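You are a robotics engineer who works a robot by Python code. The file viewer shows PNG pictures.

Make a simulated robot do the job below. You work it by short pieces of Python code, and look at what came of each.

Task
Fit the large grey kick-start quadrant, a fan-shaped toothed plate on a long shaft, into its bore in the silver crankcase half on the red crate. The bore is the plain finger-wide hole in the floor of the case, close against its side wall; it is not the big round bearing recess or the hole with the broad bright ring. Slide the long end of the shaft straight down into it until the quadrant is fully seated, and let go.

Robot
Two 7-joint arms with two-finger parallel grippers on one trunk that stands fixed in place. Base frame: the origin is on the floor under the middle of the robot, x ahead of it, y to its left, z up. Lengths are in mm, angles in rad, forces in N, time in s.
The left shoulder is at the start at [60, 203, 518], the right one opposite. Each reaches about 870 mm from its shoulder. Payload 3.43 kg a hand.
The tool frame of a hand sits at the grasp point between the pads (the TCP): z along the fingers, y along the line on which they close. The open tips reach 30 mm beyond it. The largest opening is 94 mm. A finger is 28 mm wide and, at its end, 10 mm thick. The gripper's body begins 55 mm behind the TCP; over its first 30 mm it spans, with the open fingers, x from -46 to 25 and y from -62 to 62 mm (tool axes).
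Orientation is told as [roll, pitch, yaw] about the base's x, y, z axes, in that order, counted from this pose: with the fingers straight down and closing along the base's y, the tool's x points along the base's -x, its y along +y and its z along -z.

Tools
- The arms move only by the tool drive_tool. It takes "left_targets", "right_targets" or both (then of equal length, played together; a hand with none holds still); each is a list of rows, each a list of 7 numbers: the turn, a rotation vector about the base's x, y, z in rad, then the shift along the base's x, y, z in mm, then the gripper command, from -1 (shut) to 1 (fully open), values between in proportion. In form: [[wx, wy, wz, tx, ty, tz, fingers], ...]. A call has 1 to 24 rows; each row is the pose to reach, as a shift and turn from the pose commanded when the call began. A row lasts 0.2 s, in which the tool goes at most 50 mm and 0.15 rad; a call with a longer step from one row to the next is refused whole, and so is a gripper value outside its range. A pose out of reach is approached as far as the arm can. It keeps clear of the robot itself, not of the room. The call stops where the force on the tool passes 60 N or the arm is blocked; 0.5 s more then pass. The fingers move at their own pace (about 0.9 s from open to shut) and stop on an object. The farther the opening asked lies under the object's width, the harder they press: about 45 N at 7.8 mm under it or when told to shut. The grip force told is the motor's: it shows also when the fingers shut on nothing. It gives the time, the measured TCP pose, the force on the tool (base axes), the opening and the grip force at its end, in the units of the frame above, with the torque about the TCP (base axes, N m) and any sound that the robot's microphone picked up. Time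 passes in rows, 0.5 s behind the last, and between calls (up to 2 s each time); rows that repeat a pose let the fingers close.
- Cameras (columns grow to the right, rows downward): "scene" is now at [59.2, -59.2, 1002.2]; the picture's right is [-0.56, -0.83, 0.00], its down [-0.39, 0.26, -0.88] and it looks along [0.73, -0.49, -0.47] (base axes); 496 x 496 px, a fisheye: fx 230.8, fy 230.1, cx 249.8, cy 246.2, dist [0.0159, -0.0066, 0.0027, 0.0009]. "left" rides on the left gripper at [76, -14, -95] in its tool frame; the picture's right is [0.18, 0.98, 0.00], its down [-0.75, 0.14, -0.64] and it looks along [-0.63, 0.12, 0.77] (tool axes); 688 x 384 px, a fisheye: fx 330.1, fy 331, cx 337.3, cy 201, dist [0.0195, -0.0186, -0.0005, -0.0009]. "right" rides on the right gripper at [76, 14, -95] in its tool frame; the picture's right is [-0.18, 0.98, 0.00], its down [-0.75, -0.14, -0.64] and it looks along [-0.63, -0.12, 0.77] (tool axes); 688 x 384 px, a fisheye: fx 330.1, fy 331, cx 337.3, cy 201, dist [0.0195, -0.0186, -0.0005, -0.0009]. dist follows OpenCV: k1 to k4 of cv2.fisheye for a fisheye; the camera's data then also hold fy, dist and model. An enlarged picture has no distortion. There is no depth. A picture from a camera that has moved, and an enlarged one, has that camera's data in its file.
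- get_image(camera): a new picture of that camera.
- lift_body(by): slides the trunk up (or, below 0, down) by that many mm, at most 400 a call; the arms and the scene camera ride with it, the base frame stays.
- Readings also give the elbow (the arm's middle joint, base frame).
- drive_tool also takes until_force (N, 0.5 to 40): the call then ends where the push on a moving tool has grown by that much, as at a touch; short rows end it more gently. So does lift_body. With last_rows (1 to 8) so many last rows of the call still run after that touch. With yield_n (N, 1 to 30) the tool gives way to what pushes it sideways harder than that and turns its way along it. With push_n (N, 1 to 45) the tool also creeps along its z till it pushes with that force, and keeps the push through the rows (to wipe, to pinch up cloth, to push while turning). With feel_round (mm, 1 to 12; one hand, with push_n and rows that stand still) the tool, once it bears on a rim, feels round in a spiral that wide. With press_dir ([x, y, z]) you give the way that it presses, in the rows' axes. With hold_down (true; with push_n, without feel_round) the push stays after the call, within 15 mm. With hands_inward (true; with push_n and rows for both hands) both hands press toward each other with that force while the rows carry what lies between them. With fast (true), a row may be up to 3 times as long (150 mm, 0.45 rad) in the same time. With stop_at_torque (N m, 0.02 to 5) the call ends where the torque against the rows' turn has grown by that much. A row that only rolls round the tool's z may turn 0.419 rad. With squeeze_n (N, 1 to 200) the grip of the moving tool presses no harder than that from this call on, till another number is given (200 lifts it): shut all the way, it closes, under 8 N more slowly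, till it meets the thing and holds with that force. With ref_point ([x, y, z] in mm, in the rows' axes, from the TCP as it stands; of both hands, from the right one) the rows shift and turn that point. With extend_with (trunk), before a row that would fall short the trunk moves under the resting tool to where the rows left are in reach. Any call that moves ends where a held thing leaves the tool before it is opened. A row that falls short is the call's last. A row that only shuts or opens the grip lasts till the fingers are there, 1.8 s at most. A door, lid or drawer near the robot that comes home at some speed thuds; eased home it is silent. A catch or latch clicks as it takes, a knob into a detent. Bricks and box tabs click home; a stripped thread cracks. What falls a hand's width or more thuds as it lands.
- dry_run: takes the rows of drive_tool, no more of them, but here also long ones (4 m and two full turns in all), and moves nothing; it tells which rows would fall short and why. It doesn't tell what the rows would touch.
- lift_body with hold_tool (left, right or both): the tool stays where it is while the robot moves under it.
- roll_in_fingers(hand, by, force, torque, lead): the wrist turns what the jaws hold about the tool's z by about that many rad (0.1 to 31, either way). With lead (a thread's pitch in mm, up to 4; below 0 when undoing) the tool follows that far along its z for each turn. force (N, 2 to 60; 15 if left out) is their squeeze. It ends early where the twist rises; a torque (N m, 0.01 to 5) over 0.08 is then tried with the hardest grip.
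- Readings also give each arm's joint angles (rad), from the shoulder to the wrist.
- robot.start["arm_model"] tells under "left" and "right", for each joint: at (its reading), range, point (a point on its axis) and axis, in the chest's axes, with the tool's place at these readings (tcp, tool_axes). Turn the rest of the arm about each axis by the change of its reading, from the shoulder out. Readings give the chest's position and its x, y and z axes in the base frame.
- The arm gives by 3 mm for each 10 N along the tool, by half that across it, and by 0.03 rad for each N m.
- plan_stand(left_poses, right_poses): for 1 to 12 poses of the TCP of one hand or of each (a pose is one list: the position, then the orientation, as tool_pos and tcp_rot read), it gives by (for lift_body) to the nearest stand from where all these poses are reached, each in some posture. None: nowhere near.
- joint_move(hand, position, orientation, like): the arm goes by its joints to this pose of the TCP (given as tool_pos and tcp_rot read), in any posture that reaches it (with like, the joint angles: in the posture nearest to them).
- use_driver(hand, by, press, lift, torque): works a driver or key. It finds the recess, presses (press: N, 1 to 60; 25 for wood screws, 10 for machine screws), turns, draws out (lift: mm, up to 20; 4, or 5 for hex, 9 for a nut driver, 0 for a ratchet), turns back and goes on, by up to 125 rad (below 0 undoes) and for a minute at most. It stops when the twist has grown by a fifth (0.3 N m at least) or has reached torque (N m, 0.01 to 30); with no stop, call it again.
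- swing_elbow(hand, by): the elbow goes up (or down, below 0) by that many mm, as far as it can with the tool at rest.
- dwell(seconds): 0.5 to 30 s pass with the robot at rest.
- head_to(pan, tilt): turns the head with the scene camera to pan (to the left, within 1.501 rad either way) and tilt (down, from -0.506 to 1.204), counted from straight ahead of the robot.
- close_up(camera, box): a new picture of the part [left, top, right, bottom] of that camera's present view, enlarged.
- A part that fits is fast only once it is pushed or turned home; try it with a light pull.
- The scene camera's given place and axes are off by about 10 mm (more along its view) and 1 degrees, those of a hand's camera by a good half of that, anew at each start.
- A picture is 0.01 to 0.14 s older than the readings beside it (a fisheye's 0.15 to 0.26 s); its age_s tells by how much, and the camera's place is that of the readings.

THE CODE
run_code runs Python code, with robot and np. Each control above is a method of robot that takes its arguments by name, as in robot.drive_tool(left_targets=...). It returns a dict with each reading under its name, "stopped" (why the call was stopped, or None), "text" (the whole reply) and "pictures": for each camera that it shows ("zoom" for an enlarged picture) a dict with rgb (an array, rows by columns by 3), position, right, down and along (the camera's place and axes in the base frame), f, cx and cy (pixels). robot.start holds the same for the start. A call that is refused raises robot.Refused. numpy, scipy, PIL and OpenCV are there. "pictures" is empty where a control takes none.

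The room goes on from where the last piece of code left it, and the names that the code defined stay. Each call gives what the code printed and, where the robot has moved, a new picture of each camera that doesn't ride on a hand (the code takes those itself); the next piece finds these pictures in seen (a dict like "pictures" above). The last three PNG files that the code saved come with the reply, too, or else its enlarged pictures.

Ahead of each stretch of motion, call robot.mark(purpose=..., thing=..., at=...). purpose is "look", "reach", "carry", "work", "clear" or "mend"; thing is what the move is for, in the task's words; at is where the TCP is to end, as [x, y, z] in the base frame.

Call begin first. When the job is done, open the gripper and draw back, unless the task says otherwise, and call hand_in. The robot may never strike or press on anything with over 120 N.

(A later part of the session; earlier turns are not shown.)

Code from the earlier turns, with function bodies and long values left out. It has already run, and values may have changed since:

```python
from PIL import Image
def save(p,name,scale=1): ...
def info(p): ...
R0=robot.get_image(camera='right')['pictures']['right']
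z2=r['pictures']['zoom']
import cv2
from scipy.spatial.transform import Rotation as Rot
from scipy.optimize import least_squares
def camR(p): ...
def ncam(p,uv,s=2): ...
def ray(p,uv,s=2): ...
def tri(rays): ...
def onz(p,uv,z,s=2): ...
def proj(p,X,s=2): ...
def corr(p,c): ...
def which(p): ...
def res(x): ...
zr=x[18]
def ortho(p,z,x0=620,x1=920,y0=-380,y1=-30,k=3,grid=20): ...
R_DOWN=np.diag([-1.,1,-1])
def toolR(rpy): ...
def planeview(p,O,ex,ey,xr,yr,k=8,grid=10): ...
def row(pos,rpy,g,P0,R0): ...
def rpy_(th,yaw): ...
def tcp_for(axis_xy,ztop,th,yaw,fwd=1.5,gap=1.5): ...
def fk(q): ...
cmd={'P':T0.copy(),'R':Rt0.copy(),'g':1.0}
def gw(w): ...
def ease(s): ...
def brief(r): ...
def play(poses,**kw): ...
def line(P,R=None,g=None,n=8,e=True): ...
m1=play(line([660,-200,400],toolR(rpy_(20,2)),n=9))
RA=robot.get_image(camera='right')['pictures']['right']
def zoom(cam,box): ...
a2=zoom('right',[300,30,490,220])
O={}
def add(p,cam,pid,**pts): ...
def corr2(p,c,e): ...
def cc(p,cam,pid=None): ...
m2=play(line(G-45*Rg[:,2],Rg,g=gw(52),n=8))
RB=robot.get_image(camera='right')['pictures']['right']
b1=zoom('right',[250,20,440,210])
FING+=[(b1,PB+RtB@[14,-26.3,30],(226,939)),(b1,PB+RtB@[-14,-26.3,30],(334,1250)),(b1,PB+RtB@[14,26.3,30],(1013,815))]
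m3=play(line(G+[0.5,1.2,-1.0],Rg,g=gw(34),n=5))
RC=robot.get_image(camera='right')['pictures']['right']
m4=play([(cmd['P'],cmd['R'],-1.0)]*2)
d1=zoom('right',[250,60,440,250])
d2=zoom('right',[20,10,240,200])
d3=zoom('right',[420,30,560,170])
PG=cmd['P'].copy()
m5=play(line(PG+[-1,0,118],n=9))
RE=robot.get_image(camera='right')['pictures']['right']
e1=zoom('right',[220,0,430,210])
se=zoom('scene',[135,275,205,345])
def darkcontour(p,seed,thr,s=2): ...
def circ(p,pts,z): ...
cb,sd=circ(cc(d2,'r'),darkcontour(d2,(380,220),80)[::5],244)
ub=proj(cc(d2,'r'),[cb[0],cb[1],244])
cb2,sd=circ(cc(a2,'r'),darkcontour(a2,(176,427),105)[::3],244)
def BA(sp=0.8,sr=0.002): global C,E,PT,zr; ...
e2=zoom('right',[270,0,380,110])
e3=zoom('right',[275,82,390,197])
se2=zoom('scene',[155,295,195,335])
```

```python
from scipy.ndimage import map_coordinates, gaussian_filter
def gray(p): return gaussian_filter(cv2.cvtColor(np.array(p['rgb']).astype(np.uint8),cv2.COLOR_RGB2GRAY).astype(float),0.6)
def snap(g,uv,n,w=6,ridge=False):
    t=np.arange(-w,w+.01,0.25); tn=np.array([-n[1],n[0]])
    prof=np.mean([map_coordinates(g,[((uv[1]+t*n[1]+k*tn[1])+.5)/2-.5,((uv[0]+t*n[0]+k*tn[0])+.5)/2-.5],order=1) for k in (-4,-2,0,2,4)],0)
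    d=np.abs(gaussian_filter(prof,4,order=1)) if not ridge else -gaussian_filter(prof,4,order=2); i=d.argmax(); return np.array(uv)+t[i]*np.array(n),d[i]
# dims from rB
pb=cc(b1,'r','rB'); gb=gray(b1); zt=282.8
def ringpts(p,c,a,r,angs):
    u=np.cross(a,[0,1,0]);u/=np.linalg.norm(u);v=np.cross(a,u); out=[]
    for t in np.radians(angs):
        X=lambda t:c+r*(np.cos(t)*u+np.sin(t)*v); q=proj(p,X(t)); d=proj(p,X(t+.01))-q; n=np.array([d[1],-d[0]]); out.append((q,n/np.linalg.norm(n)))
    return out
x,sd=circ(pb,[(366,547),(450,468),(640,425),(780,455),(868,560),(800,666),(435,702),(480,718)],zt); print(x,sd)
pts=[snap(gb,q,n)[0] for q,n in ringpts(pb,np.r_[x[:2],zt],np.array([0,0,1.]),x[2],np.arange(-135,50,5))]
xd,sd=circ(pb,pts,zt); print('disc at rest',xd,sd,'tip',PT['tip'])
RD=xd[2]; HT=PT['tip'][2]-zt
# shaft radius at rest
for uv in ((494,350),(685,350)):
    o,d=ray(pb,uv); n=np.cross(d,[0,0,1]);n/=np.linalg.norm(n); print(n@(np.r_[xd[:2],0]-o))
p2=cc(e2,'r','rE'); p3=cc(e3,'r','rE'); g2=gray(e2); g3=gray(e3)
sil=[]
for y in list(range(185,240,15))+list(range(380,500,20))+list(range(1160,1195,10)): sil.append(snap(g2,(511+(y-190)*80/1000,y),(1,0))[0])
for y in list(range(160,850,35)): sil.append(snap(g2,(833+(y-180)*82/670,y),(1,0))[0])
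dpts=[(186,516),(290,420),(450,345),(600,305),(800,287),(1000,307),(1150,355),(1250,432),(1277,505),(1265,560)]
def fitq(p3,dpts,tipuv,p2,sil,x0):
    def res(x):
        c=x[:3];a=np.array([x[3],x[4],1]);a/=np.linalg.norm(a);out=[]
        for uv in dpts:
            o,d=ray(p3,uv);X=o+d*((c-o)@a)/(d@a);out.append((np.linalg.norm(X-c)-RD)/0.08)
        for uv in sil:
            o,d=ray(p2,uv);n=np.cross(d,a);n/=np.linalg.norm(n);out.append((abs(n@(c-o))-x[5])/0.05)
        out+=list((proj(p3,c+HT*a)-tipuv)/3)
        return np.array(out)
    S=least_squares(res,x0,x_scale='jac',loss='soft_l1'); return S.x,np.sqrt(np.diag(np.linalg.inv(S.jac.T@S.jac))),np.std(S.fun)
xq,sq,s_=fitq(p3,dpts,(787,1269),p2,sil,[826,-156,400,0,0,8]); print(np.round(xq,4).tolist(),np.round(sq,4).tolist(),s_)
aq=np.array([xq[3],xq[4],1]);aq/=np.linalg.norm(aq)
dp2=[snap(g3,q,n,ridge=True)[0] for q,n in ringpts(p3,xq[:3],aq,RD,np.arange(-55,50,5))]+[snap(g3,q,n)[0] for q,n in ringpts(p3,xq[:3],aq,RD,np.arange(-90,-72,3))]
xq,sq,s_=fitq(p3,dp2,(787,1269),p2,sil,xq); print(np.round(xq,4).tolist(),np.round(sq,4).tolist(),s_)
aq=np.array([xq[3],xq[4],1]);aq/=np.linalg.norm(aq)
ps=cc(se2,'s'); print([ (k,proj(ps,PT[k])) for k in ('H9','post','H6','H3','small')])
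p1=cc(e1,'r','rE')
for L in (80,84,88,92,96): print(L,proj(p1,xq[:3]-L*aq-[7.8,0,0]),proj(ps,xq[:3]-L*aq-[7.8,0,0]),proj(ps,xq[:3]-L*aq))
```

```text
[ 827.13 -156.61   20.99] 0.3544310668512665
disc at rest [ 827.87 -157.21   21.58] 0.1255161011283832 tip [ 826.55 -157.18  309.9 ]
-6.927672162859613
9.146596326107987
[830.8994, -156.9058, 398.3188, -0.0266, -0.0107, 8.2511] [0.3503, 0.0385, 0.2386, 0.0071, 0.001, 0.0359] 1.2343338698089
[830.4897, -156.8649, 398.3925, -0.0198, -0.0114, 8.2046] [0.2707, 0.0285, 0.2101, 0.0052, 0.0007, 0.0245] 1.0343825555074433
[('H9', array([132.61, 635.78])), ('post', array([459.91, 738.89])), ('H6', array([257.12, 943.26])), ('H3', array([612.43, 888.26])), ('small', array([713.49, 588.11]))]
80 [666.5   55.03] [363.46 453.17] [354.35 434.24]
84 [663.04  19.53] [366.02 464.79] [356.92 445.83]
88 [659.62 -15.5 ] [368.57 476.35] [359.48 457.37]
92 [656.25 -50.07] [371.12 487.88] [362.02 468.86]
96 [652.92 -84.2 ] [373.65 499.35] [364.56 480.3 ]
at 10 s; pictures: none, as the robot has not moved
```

```python
RD=20.95; HT=27.2
xq,sq,s_=fitq(p3,dp2,(787,1269),p2,sil,xq); print(np.round(xq,4).tolist(),np.round(sq,4).tolist(),s_)
aq=np.array([xq[3],xq[4],1]);aq/=np.linalg.norm(aq)
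def overlay(p,rings,name,s=2):
    im=cv2.resize(np.array(p['rgb']).astype(np.uint8),None,fx=s,fy=s,interpolation=cv2.INTER_CUBIC)
    for c,a,r,col in rings:
        for q,n in ringpts(p,np.array(c,float),np.array(a,float),r,np.arange(0,360,4)): cv2.circle(im,(int(round(q[0])),int(round(q[1]))),1,col,-1)
    Image.fromarray(im).save(name)
def qrings(c,a,L): return [(c+h*a,a,r,(255,255,0)) for h,r in ((0,RD),(-6,RD),(20,10),(HT,6.5),(-40,8),(-68,8),(-L,8))]
overlay(p3,qrings(xq[:3],aq,86),'a.png'); overlay(p1,qrings(xq[:3],aq,86),'b.png'); overlay(ps,qrings(xq[:3],aq,86)+[(PT['bore'],[0,0,1],9,(0,255,0))],'c.png')
print(xq[:3]-86*aq, cmd['P'])
```

```text
[827.2035, -156.5305, 399.7981, -0.0104, -0.0123, 7.9713] [0.2741, 0.0259, 0.2228, 0.0056, 0.0007, 0.0236] 1.2305933652550949
[ 828.1  -155.47  313.81] [ 819.19 -155.6   433.7 ]
at 10 s; pictures: a.png, b.png, c.png
```

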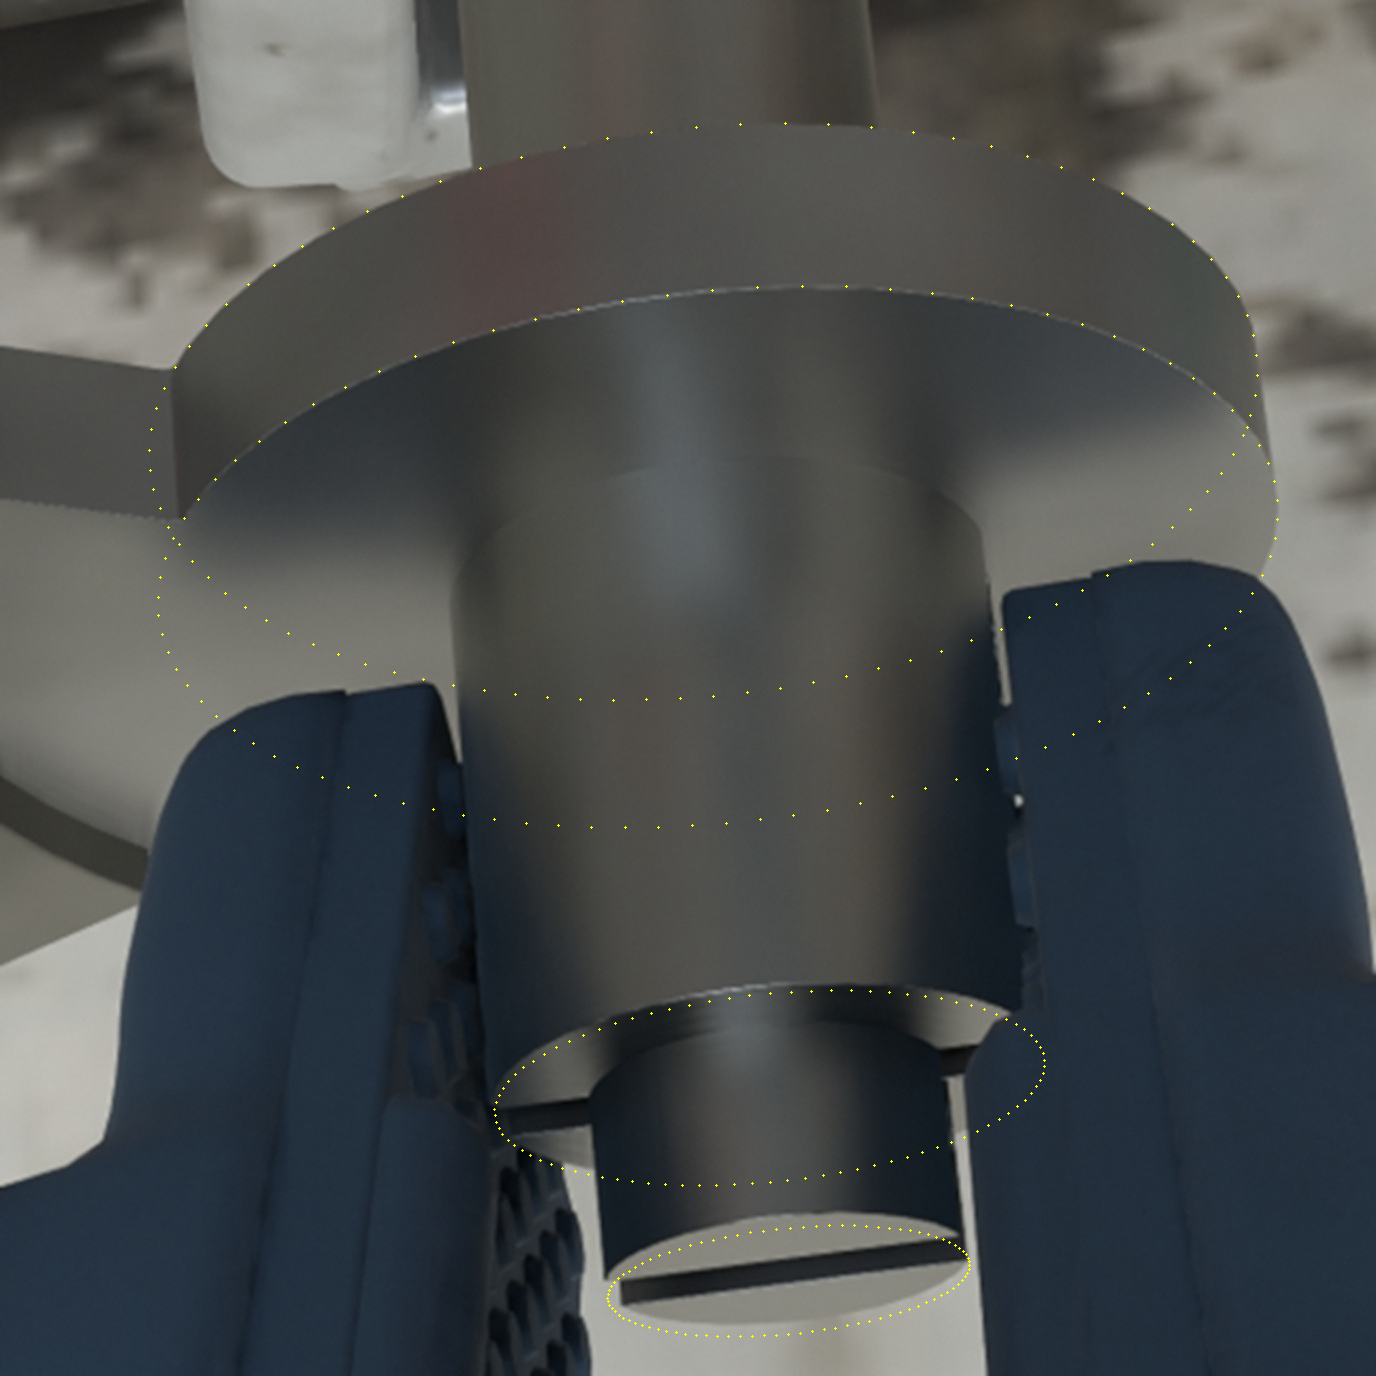

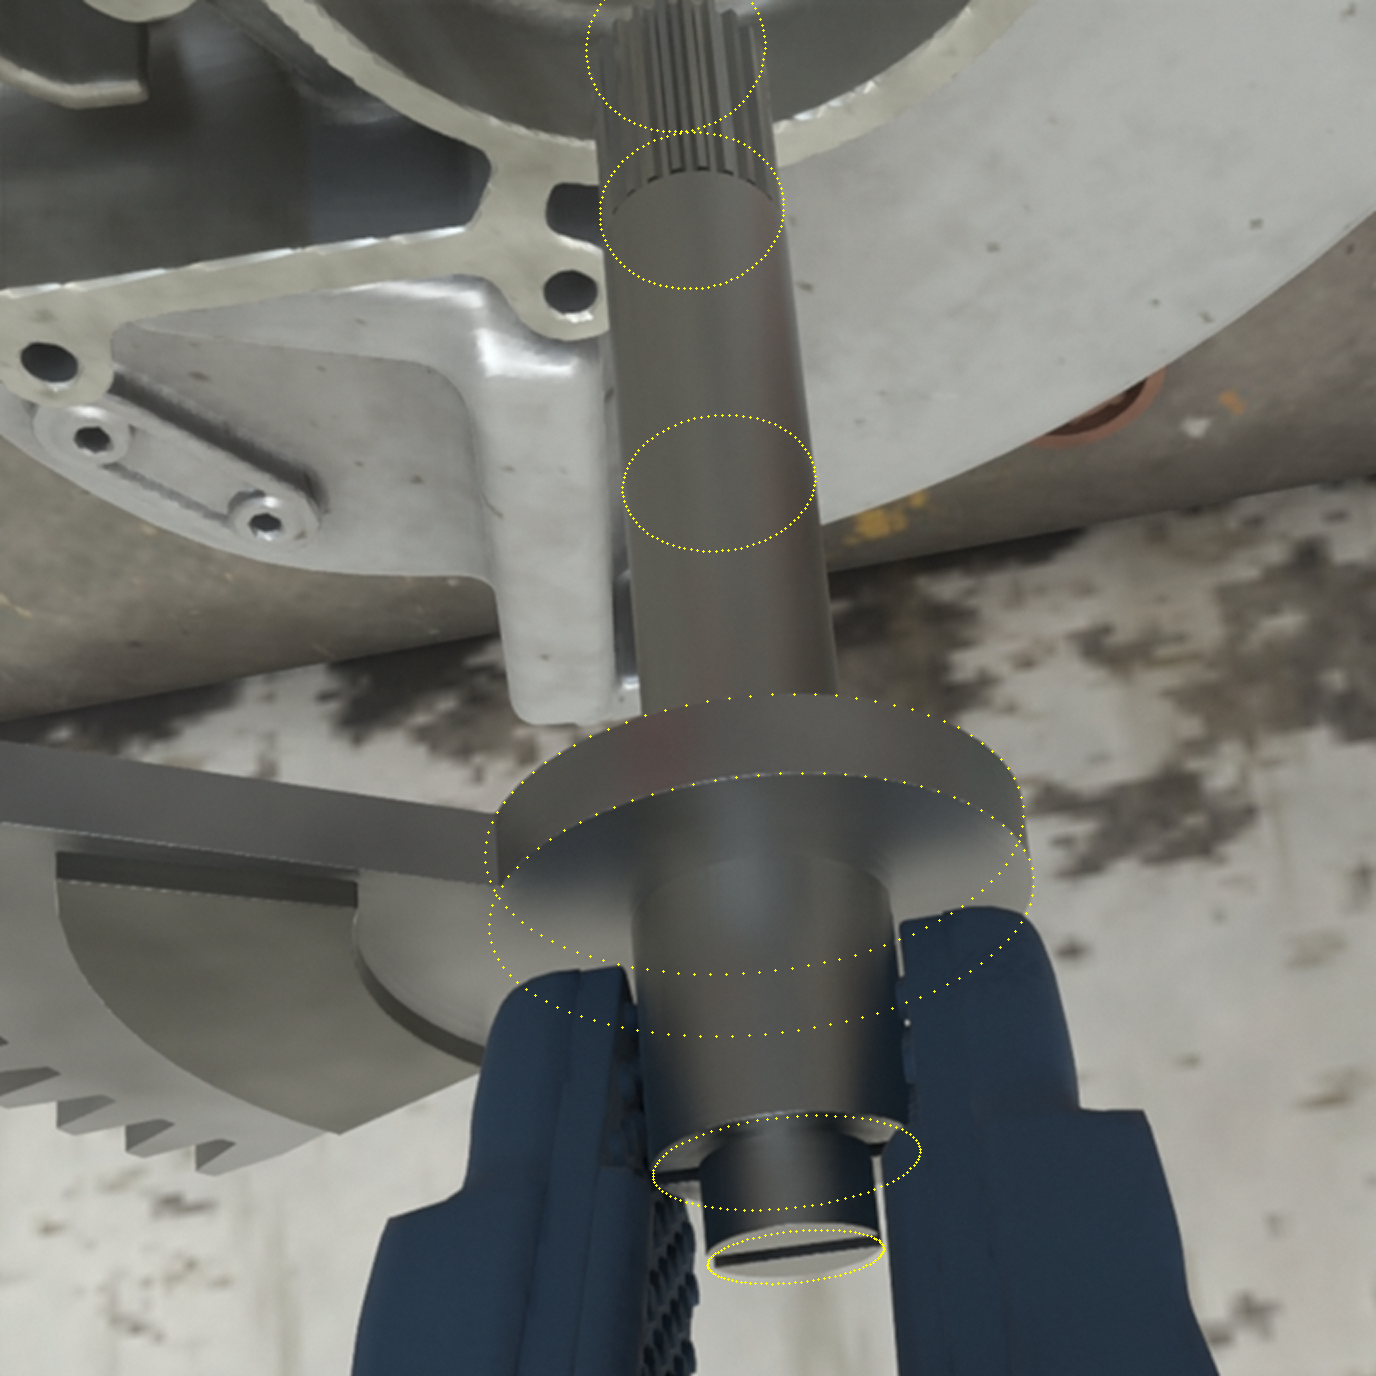

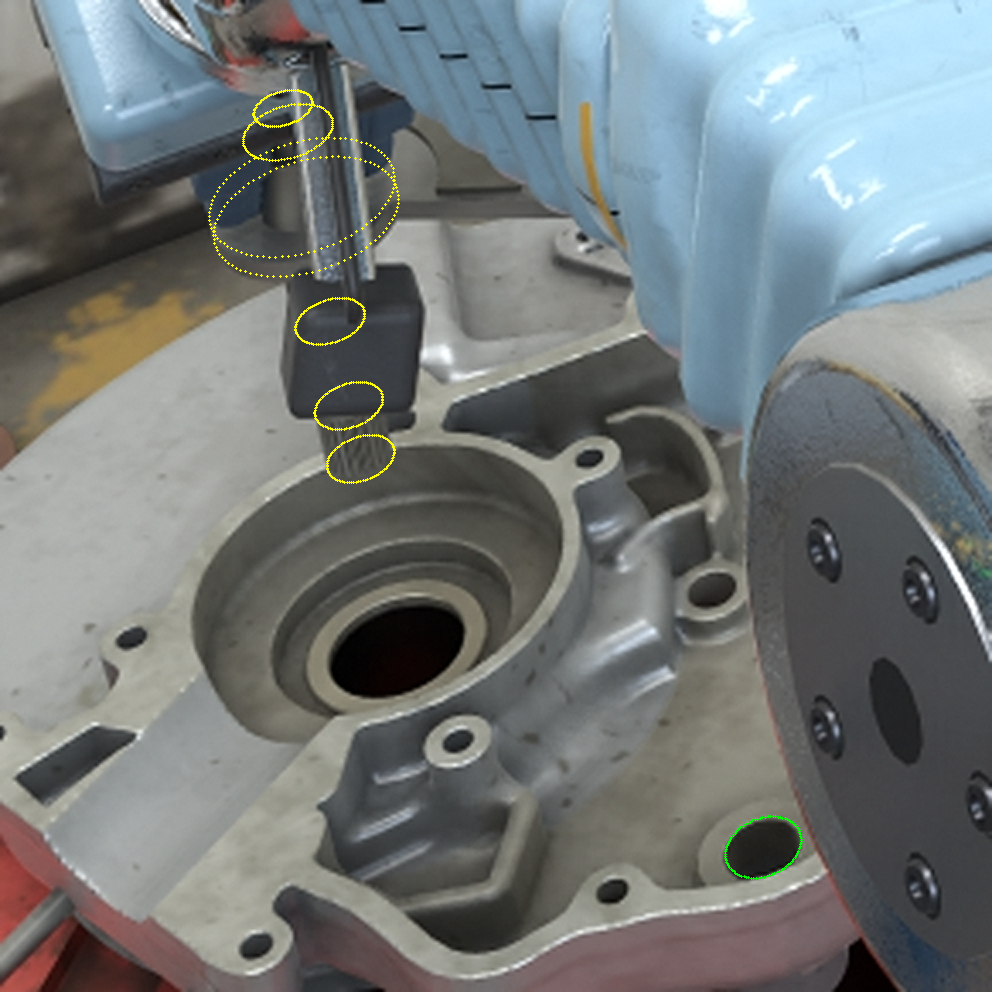

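```python
LQ=84.0
# true tool frame from the fitted camera pose
camT=np.array([76,14,-95.]); 
Rct=np.mean([toolR(m['right_tcp_rot']).T@camR(p) for m,p in ((robot.start,R0),(m1,RA),(m2,RB),(m3,RC),(m4,d1),(m5,RE))],0); U,_,Vt=np.linalg.svd(Rct); Rct=U@Vt
print(np.mean([toolR(m['right_tcp_rot']).T@(np.array(p['position'])-m['right_tool_pos']) for m,p in ((robot.start,R0),(m1,RA),(m2,RB),(m3,RC),(m4,d1),(m5,RE))],0))
def tool_from_cam(pc):
    Rn=camR(pc)@Rot.from_rotvec(C['r'][:3]).as_matrix().T; Pn=np.array(pc['position'])-Rn@C['r'][3:]
    Rt=Rn@Rct.T; return Pn-Rt@camT,Rt
PE,RtE=tool_from_cam(p1); print(PE,Rot.from_matrix(RtE@R_DOWN).as_euler('xyz').round(4).tolist())
def onface(p,uv):
    o,d=ray(p,uv); o=RtE.T@(o-PE); d=RtE.T@d; return o+d*(14-o[0])/d[0]
for uv in ((902,925),(1010,910),(1050,960),(1080,1108),(1143,1110),(1185,1290),(620,967),(510,990),(465,1190),(388,1220)): print(uv,onface(p1,uv))
cT=RtE.T@(xq[:3]-PE); aT=RtE.T@aq; print('disc in tool',cT,aT)
fanW=(lambda o,d:o+d*((xq[:3]-o)@aq)/(d@aq))(*ray(p3,(184,518)))-xq[:3]; print('n1 dir',np.degrees(np.arctan2(fanW[1],fanW[0])), 'at rest',np.degrees(np.arctan2(-174.2+156.7,814.6-826.5)))
Rfix=Rot.from_rotvec(np.cross(aq,[0,0,1])).as_matrix()
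B=PT['bore'].copy()
dR=Rot.from_euler('z',50,degrees=True).as_matrix()@Rfix
Rs=dR@RtE; Ps=B+[0,0,6]-Rs@cT; print('seat TCP',Ps)
im=ortho(cc(z2,'s','s0'),zr,660,830,-310,-130,k=6,grid=10)
def px(X): return (int((-130-X[1])*6),int((830-X[0])*6))
cv2.circle(im,px(B),21*6,(255,0,0),1)
fan=[B]+[B+72*np.array([np.cos(t),np.sin(t),0]) for t in np.radians(np.linspace(-72,-9,12))]; cv2.polylines(im,[np.array([px(X) for X in fan])],True,(255,0,0),1)
for sgn in (1,-1):
    for (y,z) in ((20,25),(21,7),(26,5),(26,0)):
        X=Ps+Rs@[14,sgn*y,z]; print(sgn,y,z,X); cv2.circle(im,px(X),4,(0,255,0) if X[2]>zr else (255,0,255),-1)
Image.fromarray(im).save('a.png')
```

```text
[ 75.62  14.04 -95.56]
[ 817.71 -156.38  436.12] [0.0017, -0.6241, -0.0035]
(902, 925) [14.   10.52 30.24]
(1010, 910) [14.   18.55 29.89]
(1050, 960) [14.   20.55 21.77]
(1080, 1108) [14.   20.24  3.11]
(1143, 1110) [14.   23.97  1.89]
(1185, 1290) [ 14.    23.52 -15.64]
(620, 967) [ 14.   -11.08  30.75]
(510, 990) [ 14.   -19.63  29.91]
(465, 1190) [ 14.   -19.79   4.11]
(388, 1220) [ 14.   -24.69   2.  ]
disc in tool [13.52 -0.17 35.02] [-0.58 -0.01 -0.82]
n1 dir -124.06179265253176 at rest -124.21570213243734
seat TCP [ 708.83 -215.05  289.95]
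1 20 25 [ 695.69 -200.1   261.23]
1 21 7 [ 688.12 -207.28  275.93]
1 26 5 [ 683.54 -204.92  277.51]
1 26 0 [ 681.65 -207.1   281.6 ]
-1 20 25 [ 726.26 -225.89  261.67]
-1 21 7 [ 720.22 -234.35  276.39]
-1 26 5 [ 723.29 -238.45  278.08]
-1 26 0 [ 721.4  -240.62  282.17]
at 10 s; pictures: a.png
```

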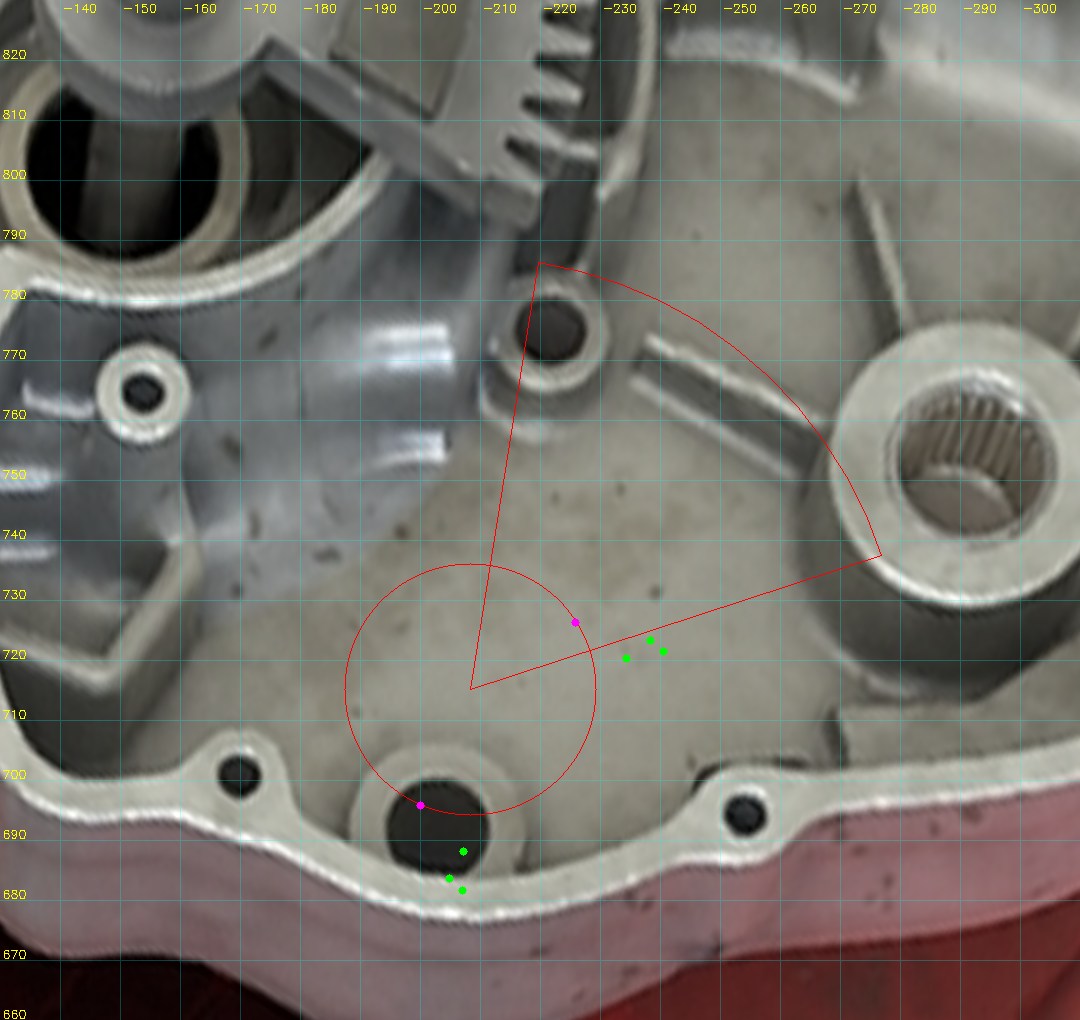

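```python
Ph=Ps+[0,0,78+8]
tgtP=cmd['P']+(Ph-PE); w=Rot.from_matrix(dR).as_rotvec(); P0=cmd['P'].copy(); Rc0=cmd['R'].copy()
poses=[];N=14
for i in range(1,N+1):
    sh_=ease(min(i/11,1)); sv=ease(np.clip((i-3.5)/(N-4),0,1))
    P=P0+(tgtP-P0)*[sh_,sh_,sv]; poses.append((P,Rot.from_rotvec(w*sh_).as_matrix()@Rc0,-1.0)); print(i,P,P[2]-433.7+316)
rows=[list(map(float,list(Rot.from_matrix(R@cmd['R'].T).as_rotvec())+list(P-cmd['P'])+[g])) for P,R,g in poses]
dr=robot.dry_run(right_targets=rows)['text']; print(dr)
if dr.startswith('every row'):
    robot.mark(purpose='carry',thing='kick-start quadrant',at=tgtP.round(1).tolist())
    m6=play(poses)
    RF=robot.get_image(camera='right')['pictures']['right']; save(RF,'a.png',2)
    sf=zoom('scene',[165,305,205,345]); save(sf,'b.png',2)
    lf=zoom('left',[80,150,160,230]); save(lf,'c.png',2)
```

```text
1 [ 816.99 -156.79  433.7 ] 315.9995033633431
2 [ 810.55 -160.26  433.7 ] 315.9995033633431
3 [ 800.4  -165.72  433.7 ] 315.9995033633431
4 [ 787.37 -172.75  433.33] 315.6290814718474
5 [ 772.5  -180.76  430.42] 312.72020784815976
6 [ 757.01 -189.11  424.89] 307.1872014183852
7 [ 742.14 -197.12  417.27] 299.5716714025928
8 [ 729.1  -204.14  408.32] 290.61907893924587
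9 [ 718.96 -209.61  398.91] 281.20576615503643
10 [ 712.52 -213.08  389.95] 272.2531736916895
11 [ 710.31 -214.27  382.34] 264.6376436758971
12 [ 710.31 -214.27  376.8 ] 259.10463724612254
13 [ 710.31 -214.27  373.9 ] 256.19576362243487
14 [ 710.31 -214.27  373.53] 255.82534173093921
every row is in reach
stopped: None
{'t': 13.3, 'right_tool_pos': [708.9, -214.0, 374.2], 'right_tcp_rot': [-0.01, -0.618, 0.874], 'right_contact_force': [-0.1, -0.5, -3.8], 'right_torque': [0.01, 0.05, -0.01], 'right_width': 19.6, 'right_grip_force': 44.8, 'right_joint angles': [0.389, 0.911, 0.436, 1.25, -0.234, 0.667, -0.962], 'right_elbow': [335.1, -357.2, 658.0], "right joints allow a turn about the tool's z of": [4.712, -2.443], 'chest position': [1.2, -0.6, 516.0]}
at 13 s; pictures: scene, a.png, b.png, c.png
```

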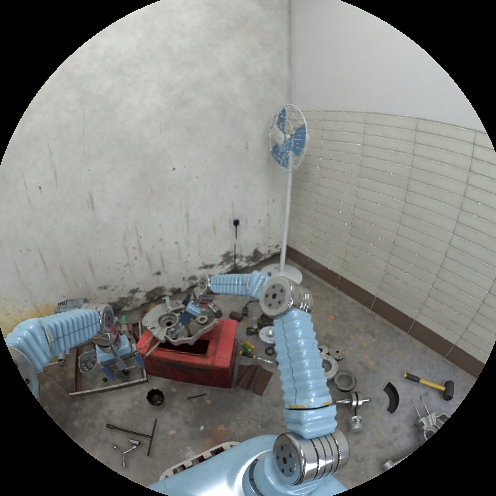

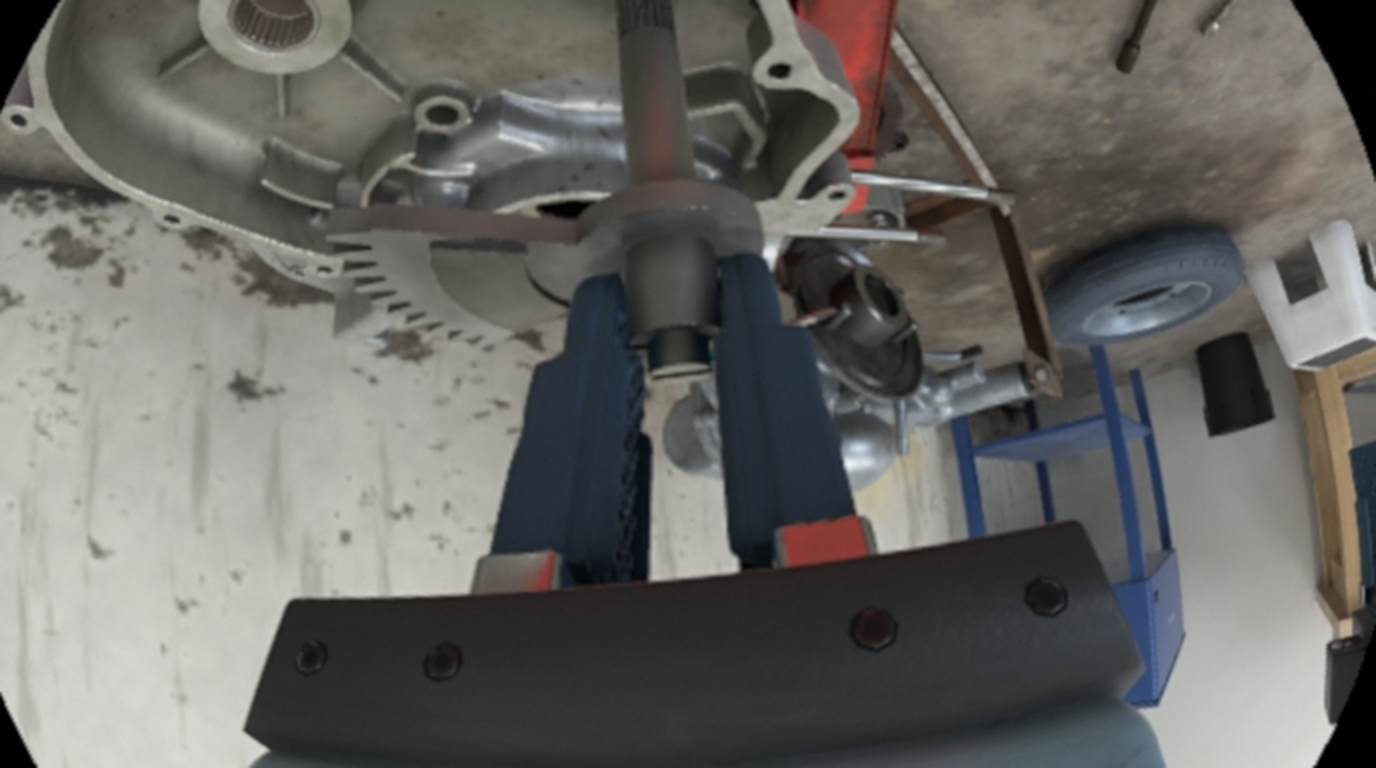

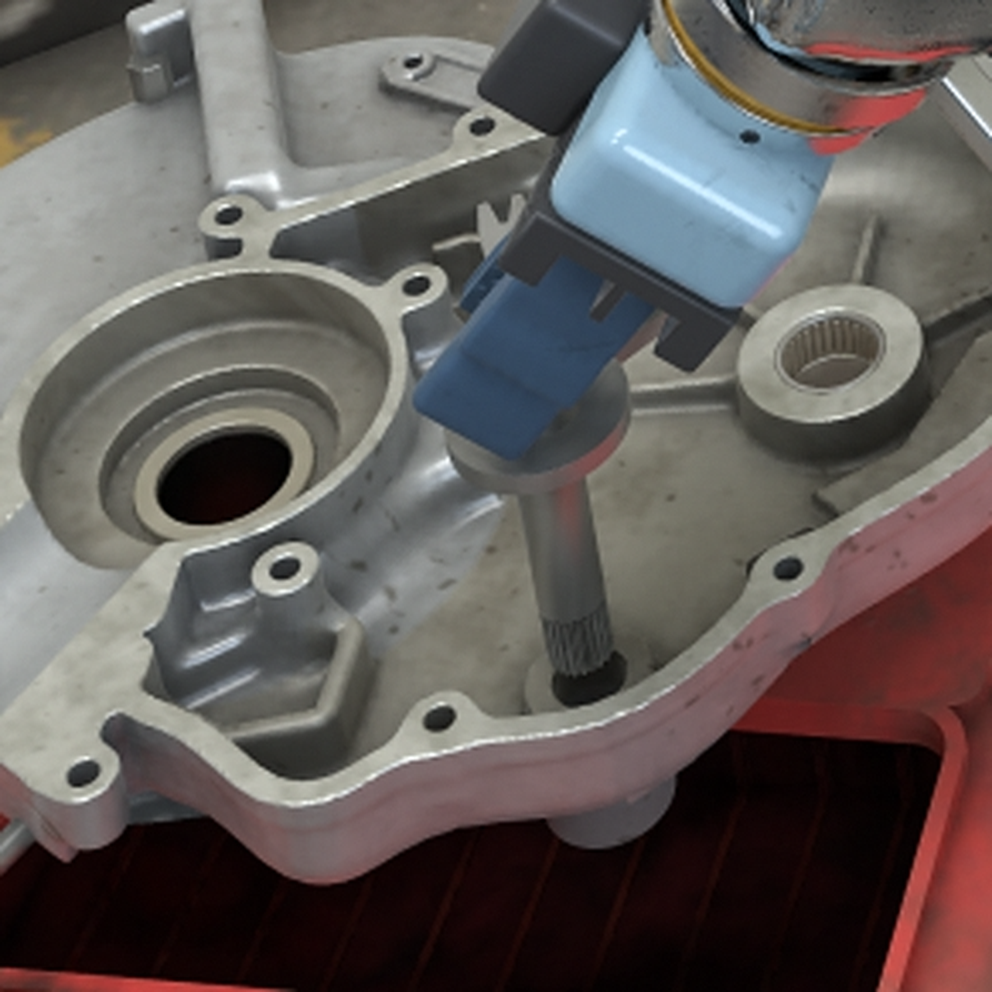

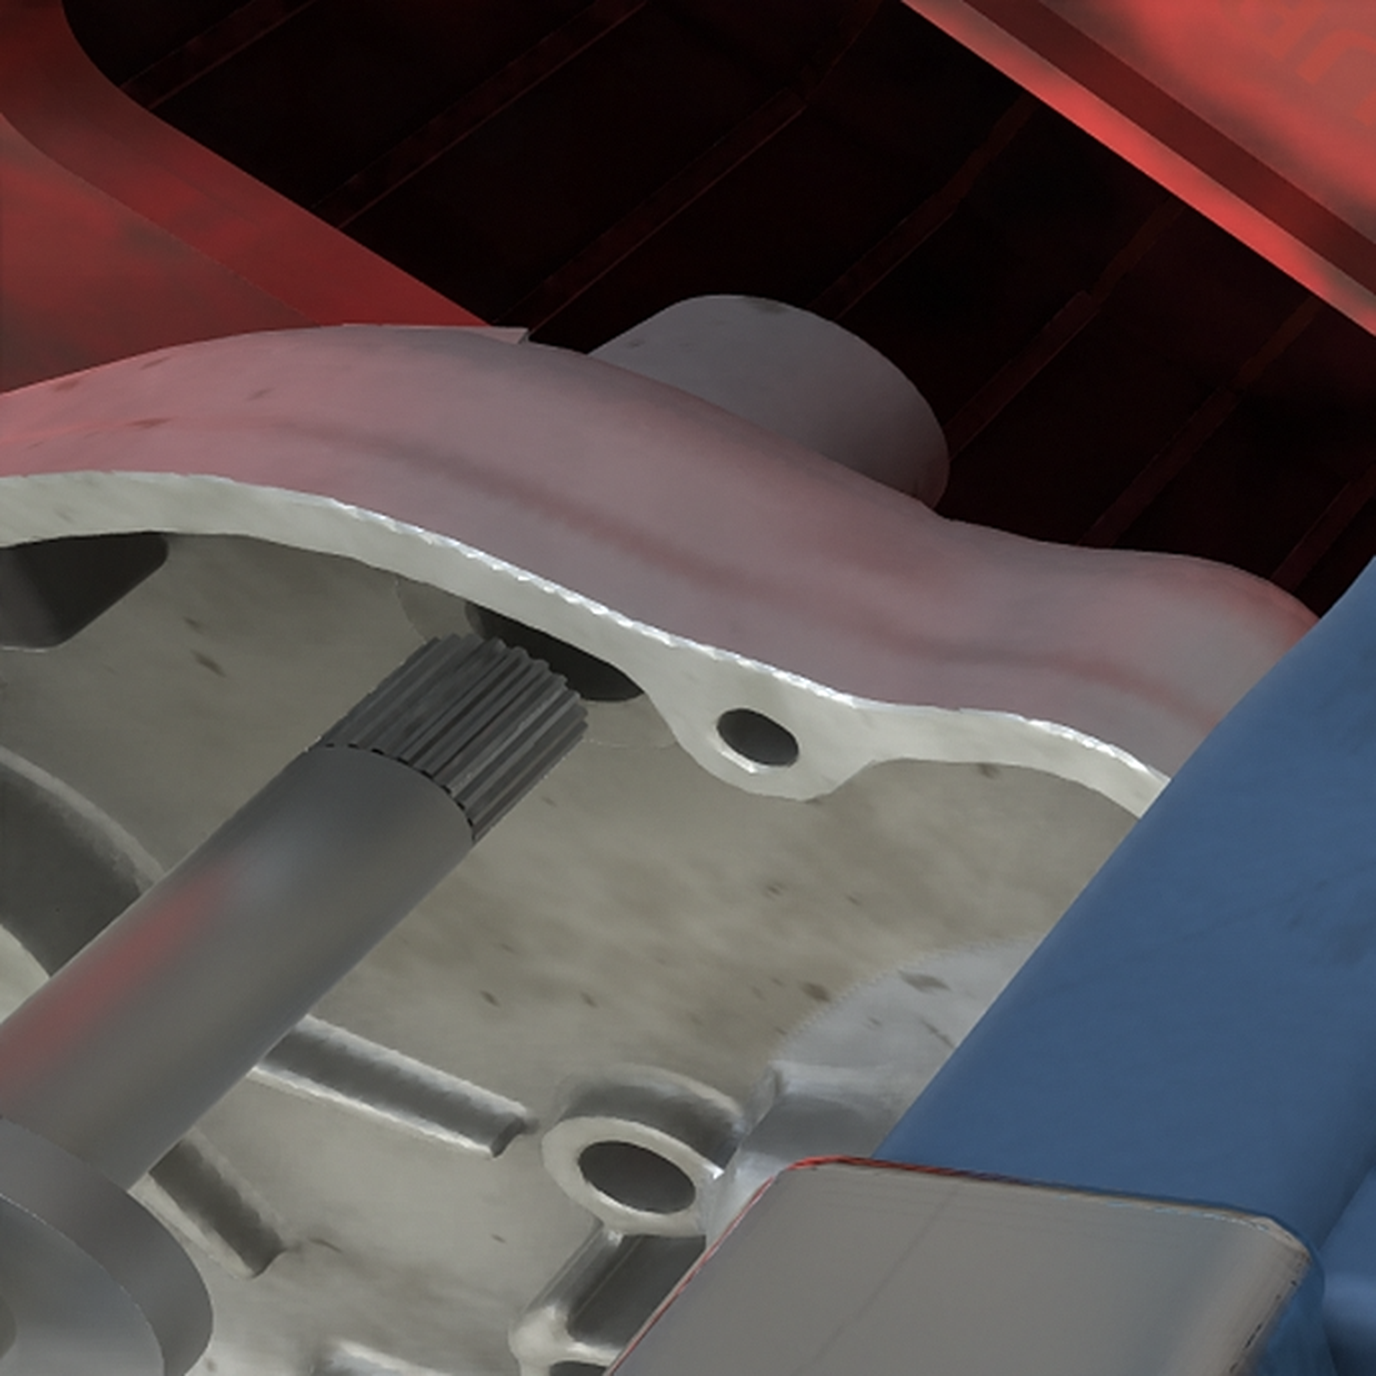

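```python
def resect(views,cam):
    def res(e):
        out=[]
        for p,pts in views:
            q=corr2(p,C[cam],e)
            for k,uv in pts.items(): out+=list((proj(q,PT[k])-uv)/1.0)
        return np.array(out+list(e[:3]/0.003)+list(e[3:]/1.2))
    S=least_squares(res,np.zeros(6),x_scale='jac'); print(cam,np.round(S.x,4).tolist(),np.round(S.fun[:-6],1)); return S.x
eF=resect([(RF,dict(H4=(18,120),H5=(171,218),H8=(322,269),small=(443,114),H3=(779,70),H6=(837,193)))],'r')
eS=resect([(sf,dict(H2=(788,569),H3=(438,717),H6=(83,774),post=(285,568),H7=(228,215),H8=(482,125)))],'s')
eL=resect([(lf,dict(H3=(758,738),small=(638,1178)))],'l')
pF=corr2(RF,C['r'],eF); pS=corr2(sf,C['s'],eS); pL=corr2(lf,C['l'],eL)
PF,RtF=tool_from_cam(pF); cF=PF+RtF@cT; aF=RtF@aT; print(PF,cF,np.round(aF,4).tolist(),'tip',cF-LQ*aF,'bore',B)
rings=qrings(cF,aF,LQ)+[(B,[0,0,1],9,(0,255,0))]
overlay(pS,rings,'a.png'); overlay(pL,rings,'b.png')
f1=zoom('right',[200,0,440,200]); overlay(corr2(f1,C['r'],eF),rings+[(PT[k],[0,0,1],3.5,(255,0,0)) for k in ('H3','H6','small')],'c.png')
```

```text
r [0.0025, -0.0028, -0.0006, 0.2415, 0.4266, 1.773] [-0.4 -0.5 -0.3  0.7  1.7 -0.1 -0.6 -0.   0.6 -0.8 -1.   1.3]
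s [-0.0002, -0.0001, -0.001, 0.6635, 0.3119, -0.2459] [-1.1 -1.2  0.3  1.  -0.4 -0.5  0.5  0.6  0.8 -0.   0.1  0.1]
l [0.0001, -0.0004, -0.0045, 0.8148, 0.7932, -0.3252] [ 0.5  0.3 -0.6 -0.4]
[ 708.76 -213.96  377.52] [ 715.2  -207.05  341.18] [-0.0031, -0.0088, 1.0] tip [ 715.46 -206.31  257.18] bore [ 715.15 -208.45  247.53]
at 13 s; pictures: a.png, b.png, c.png
```

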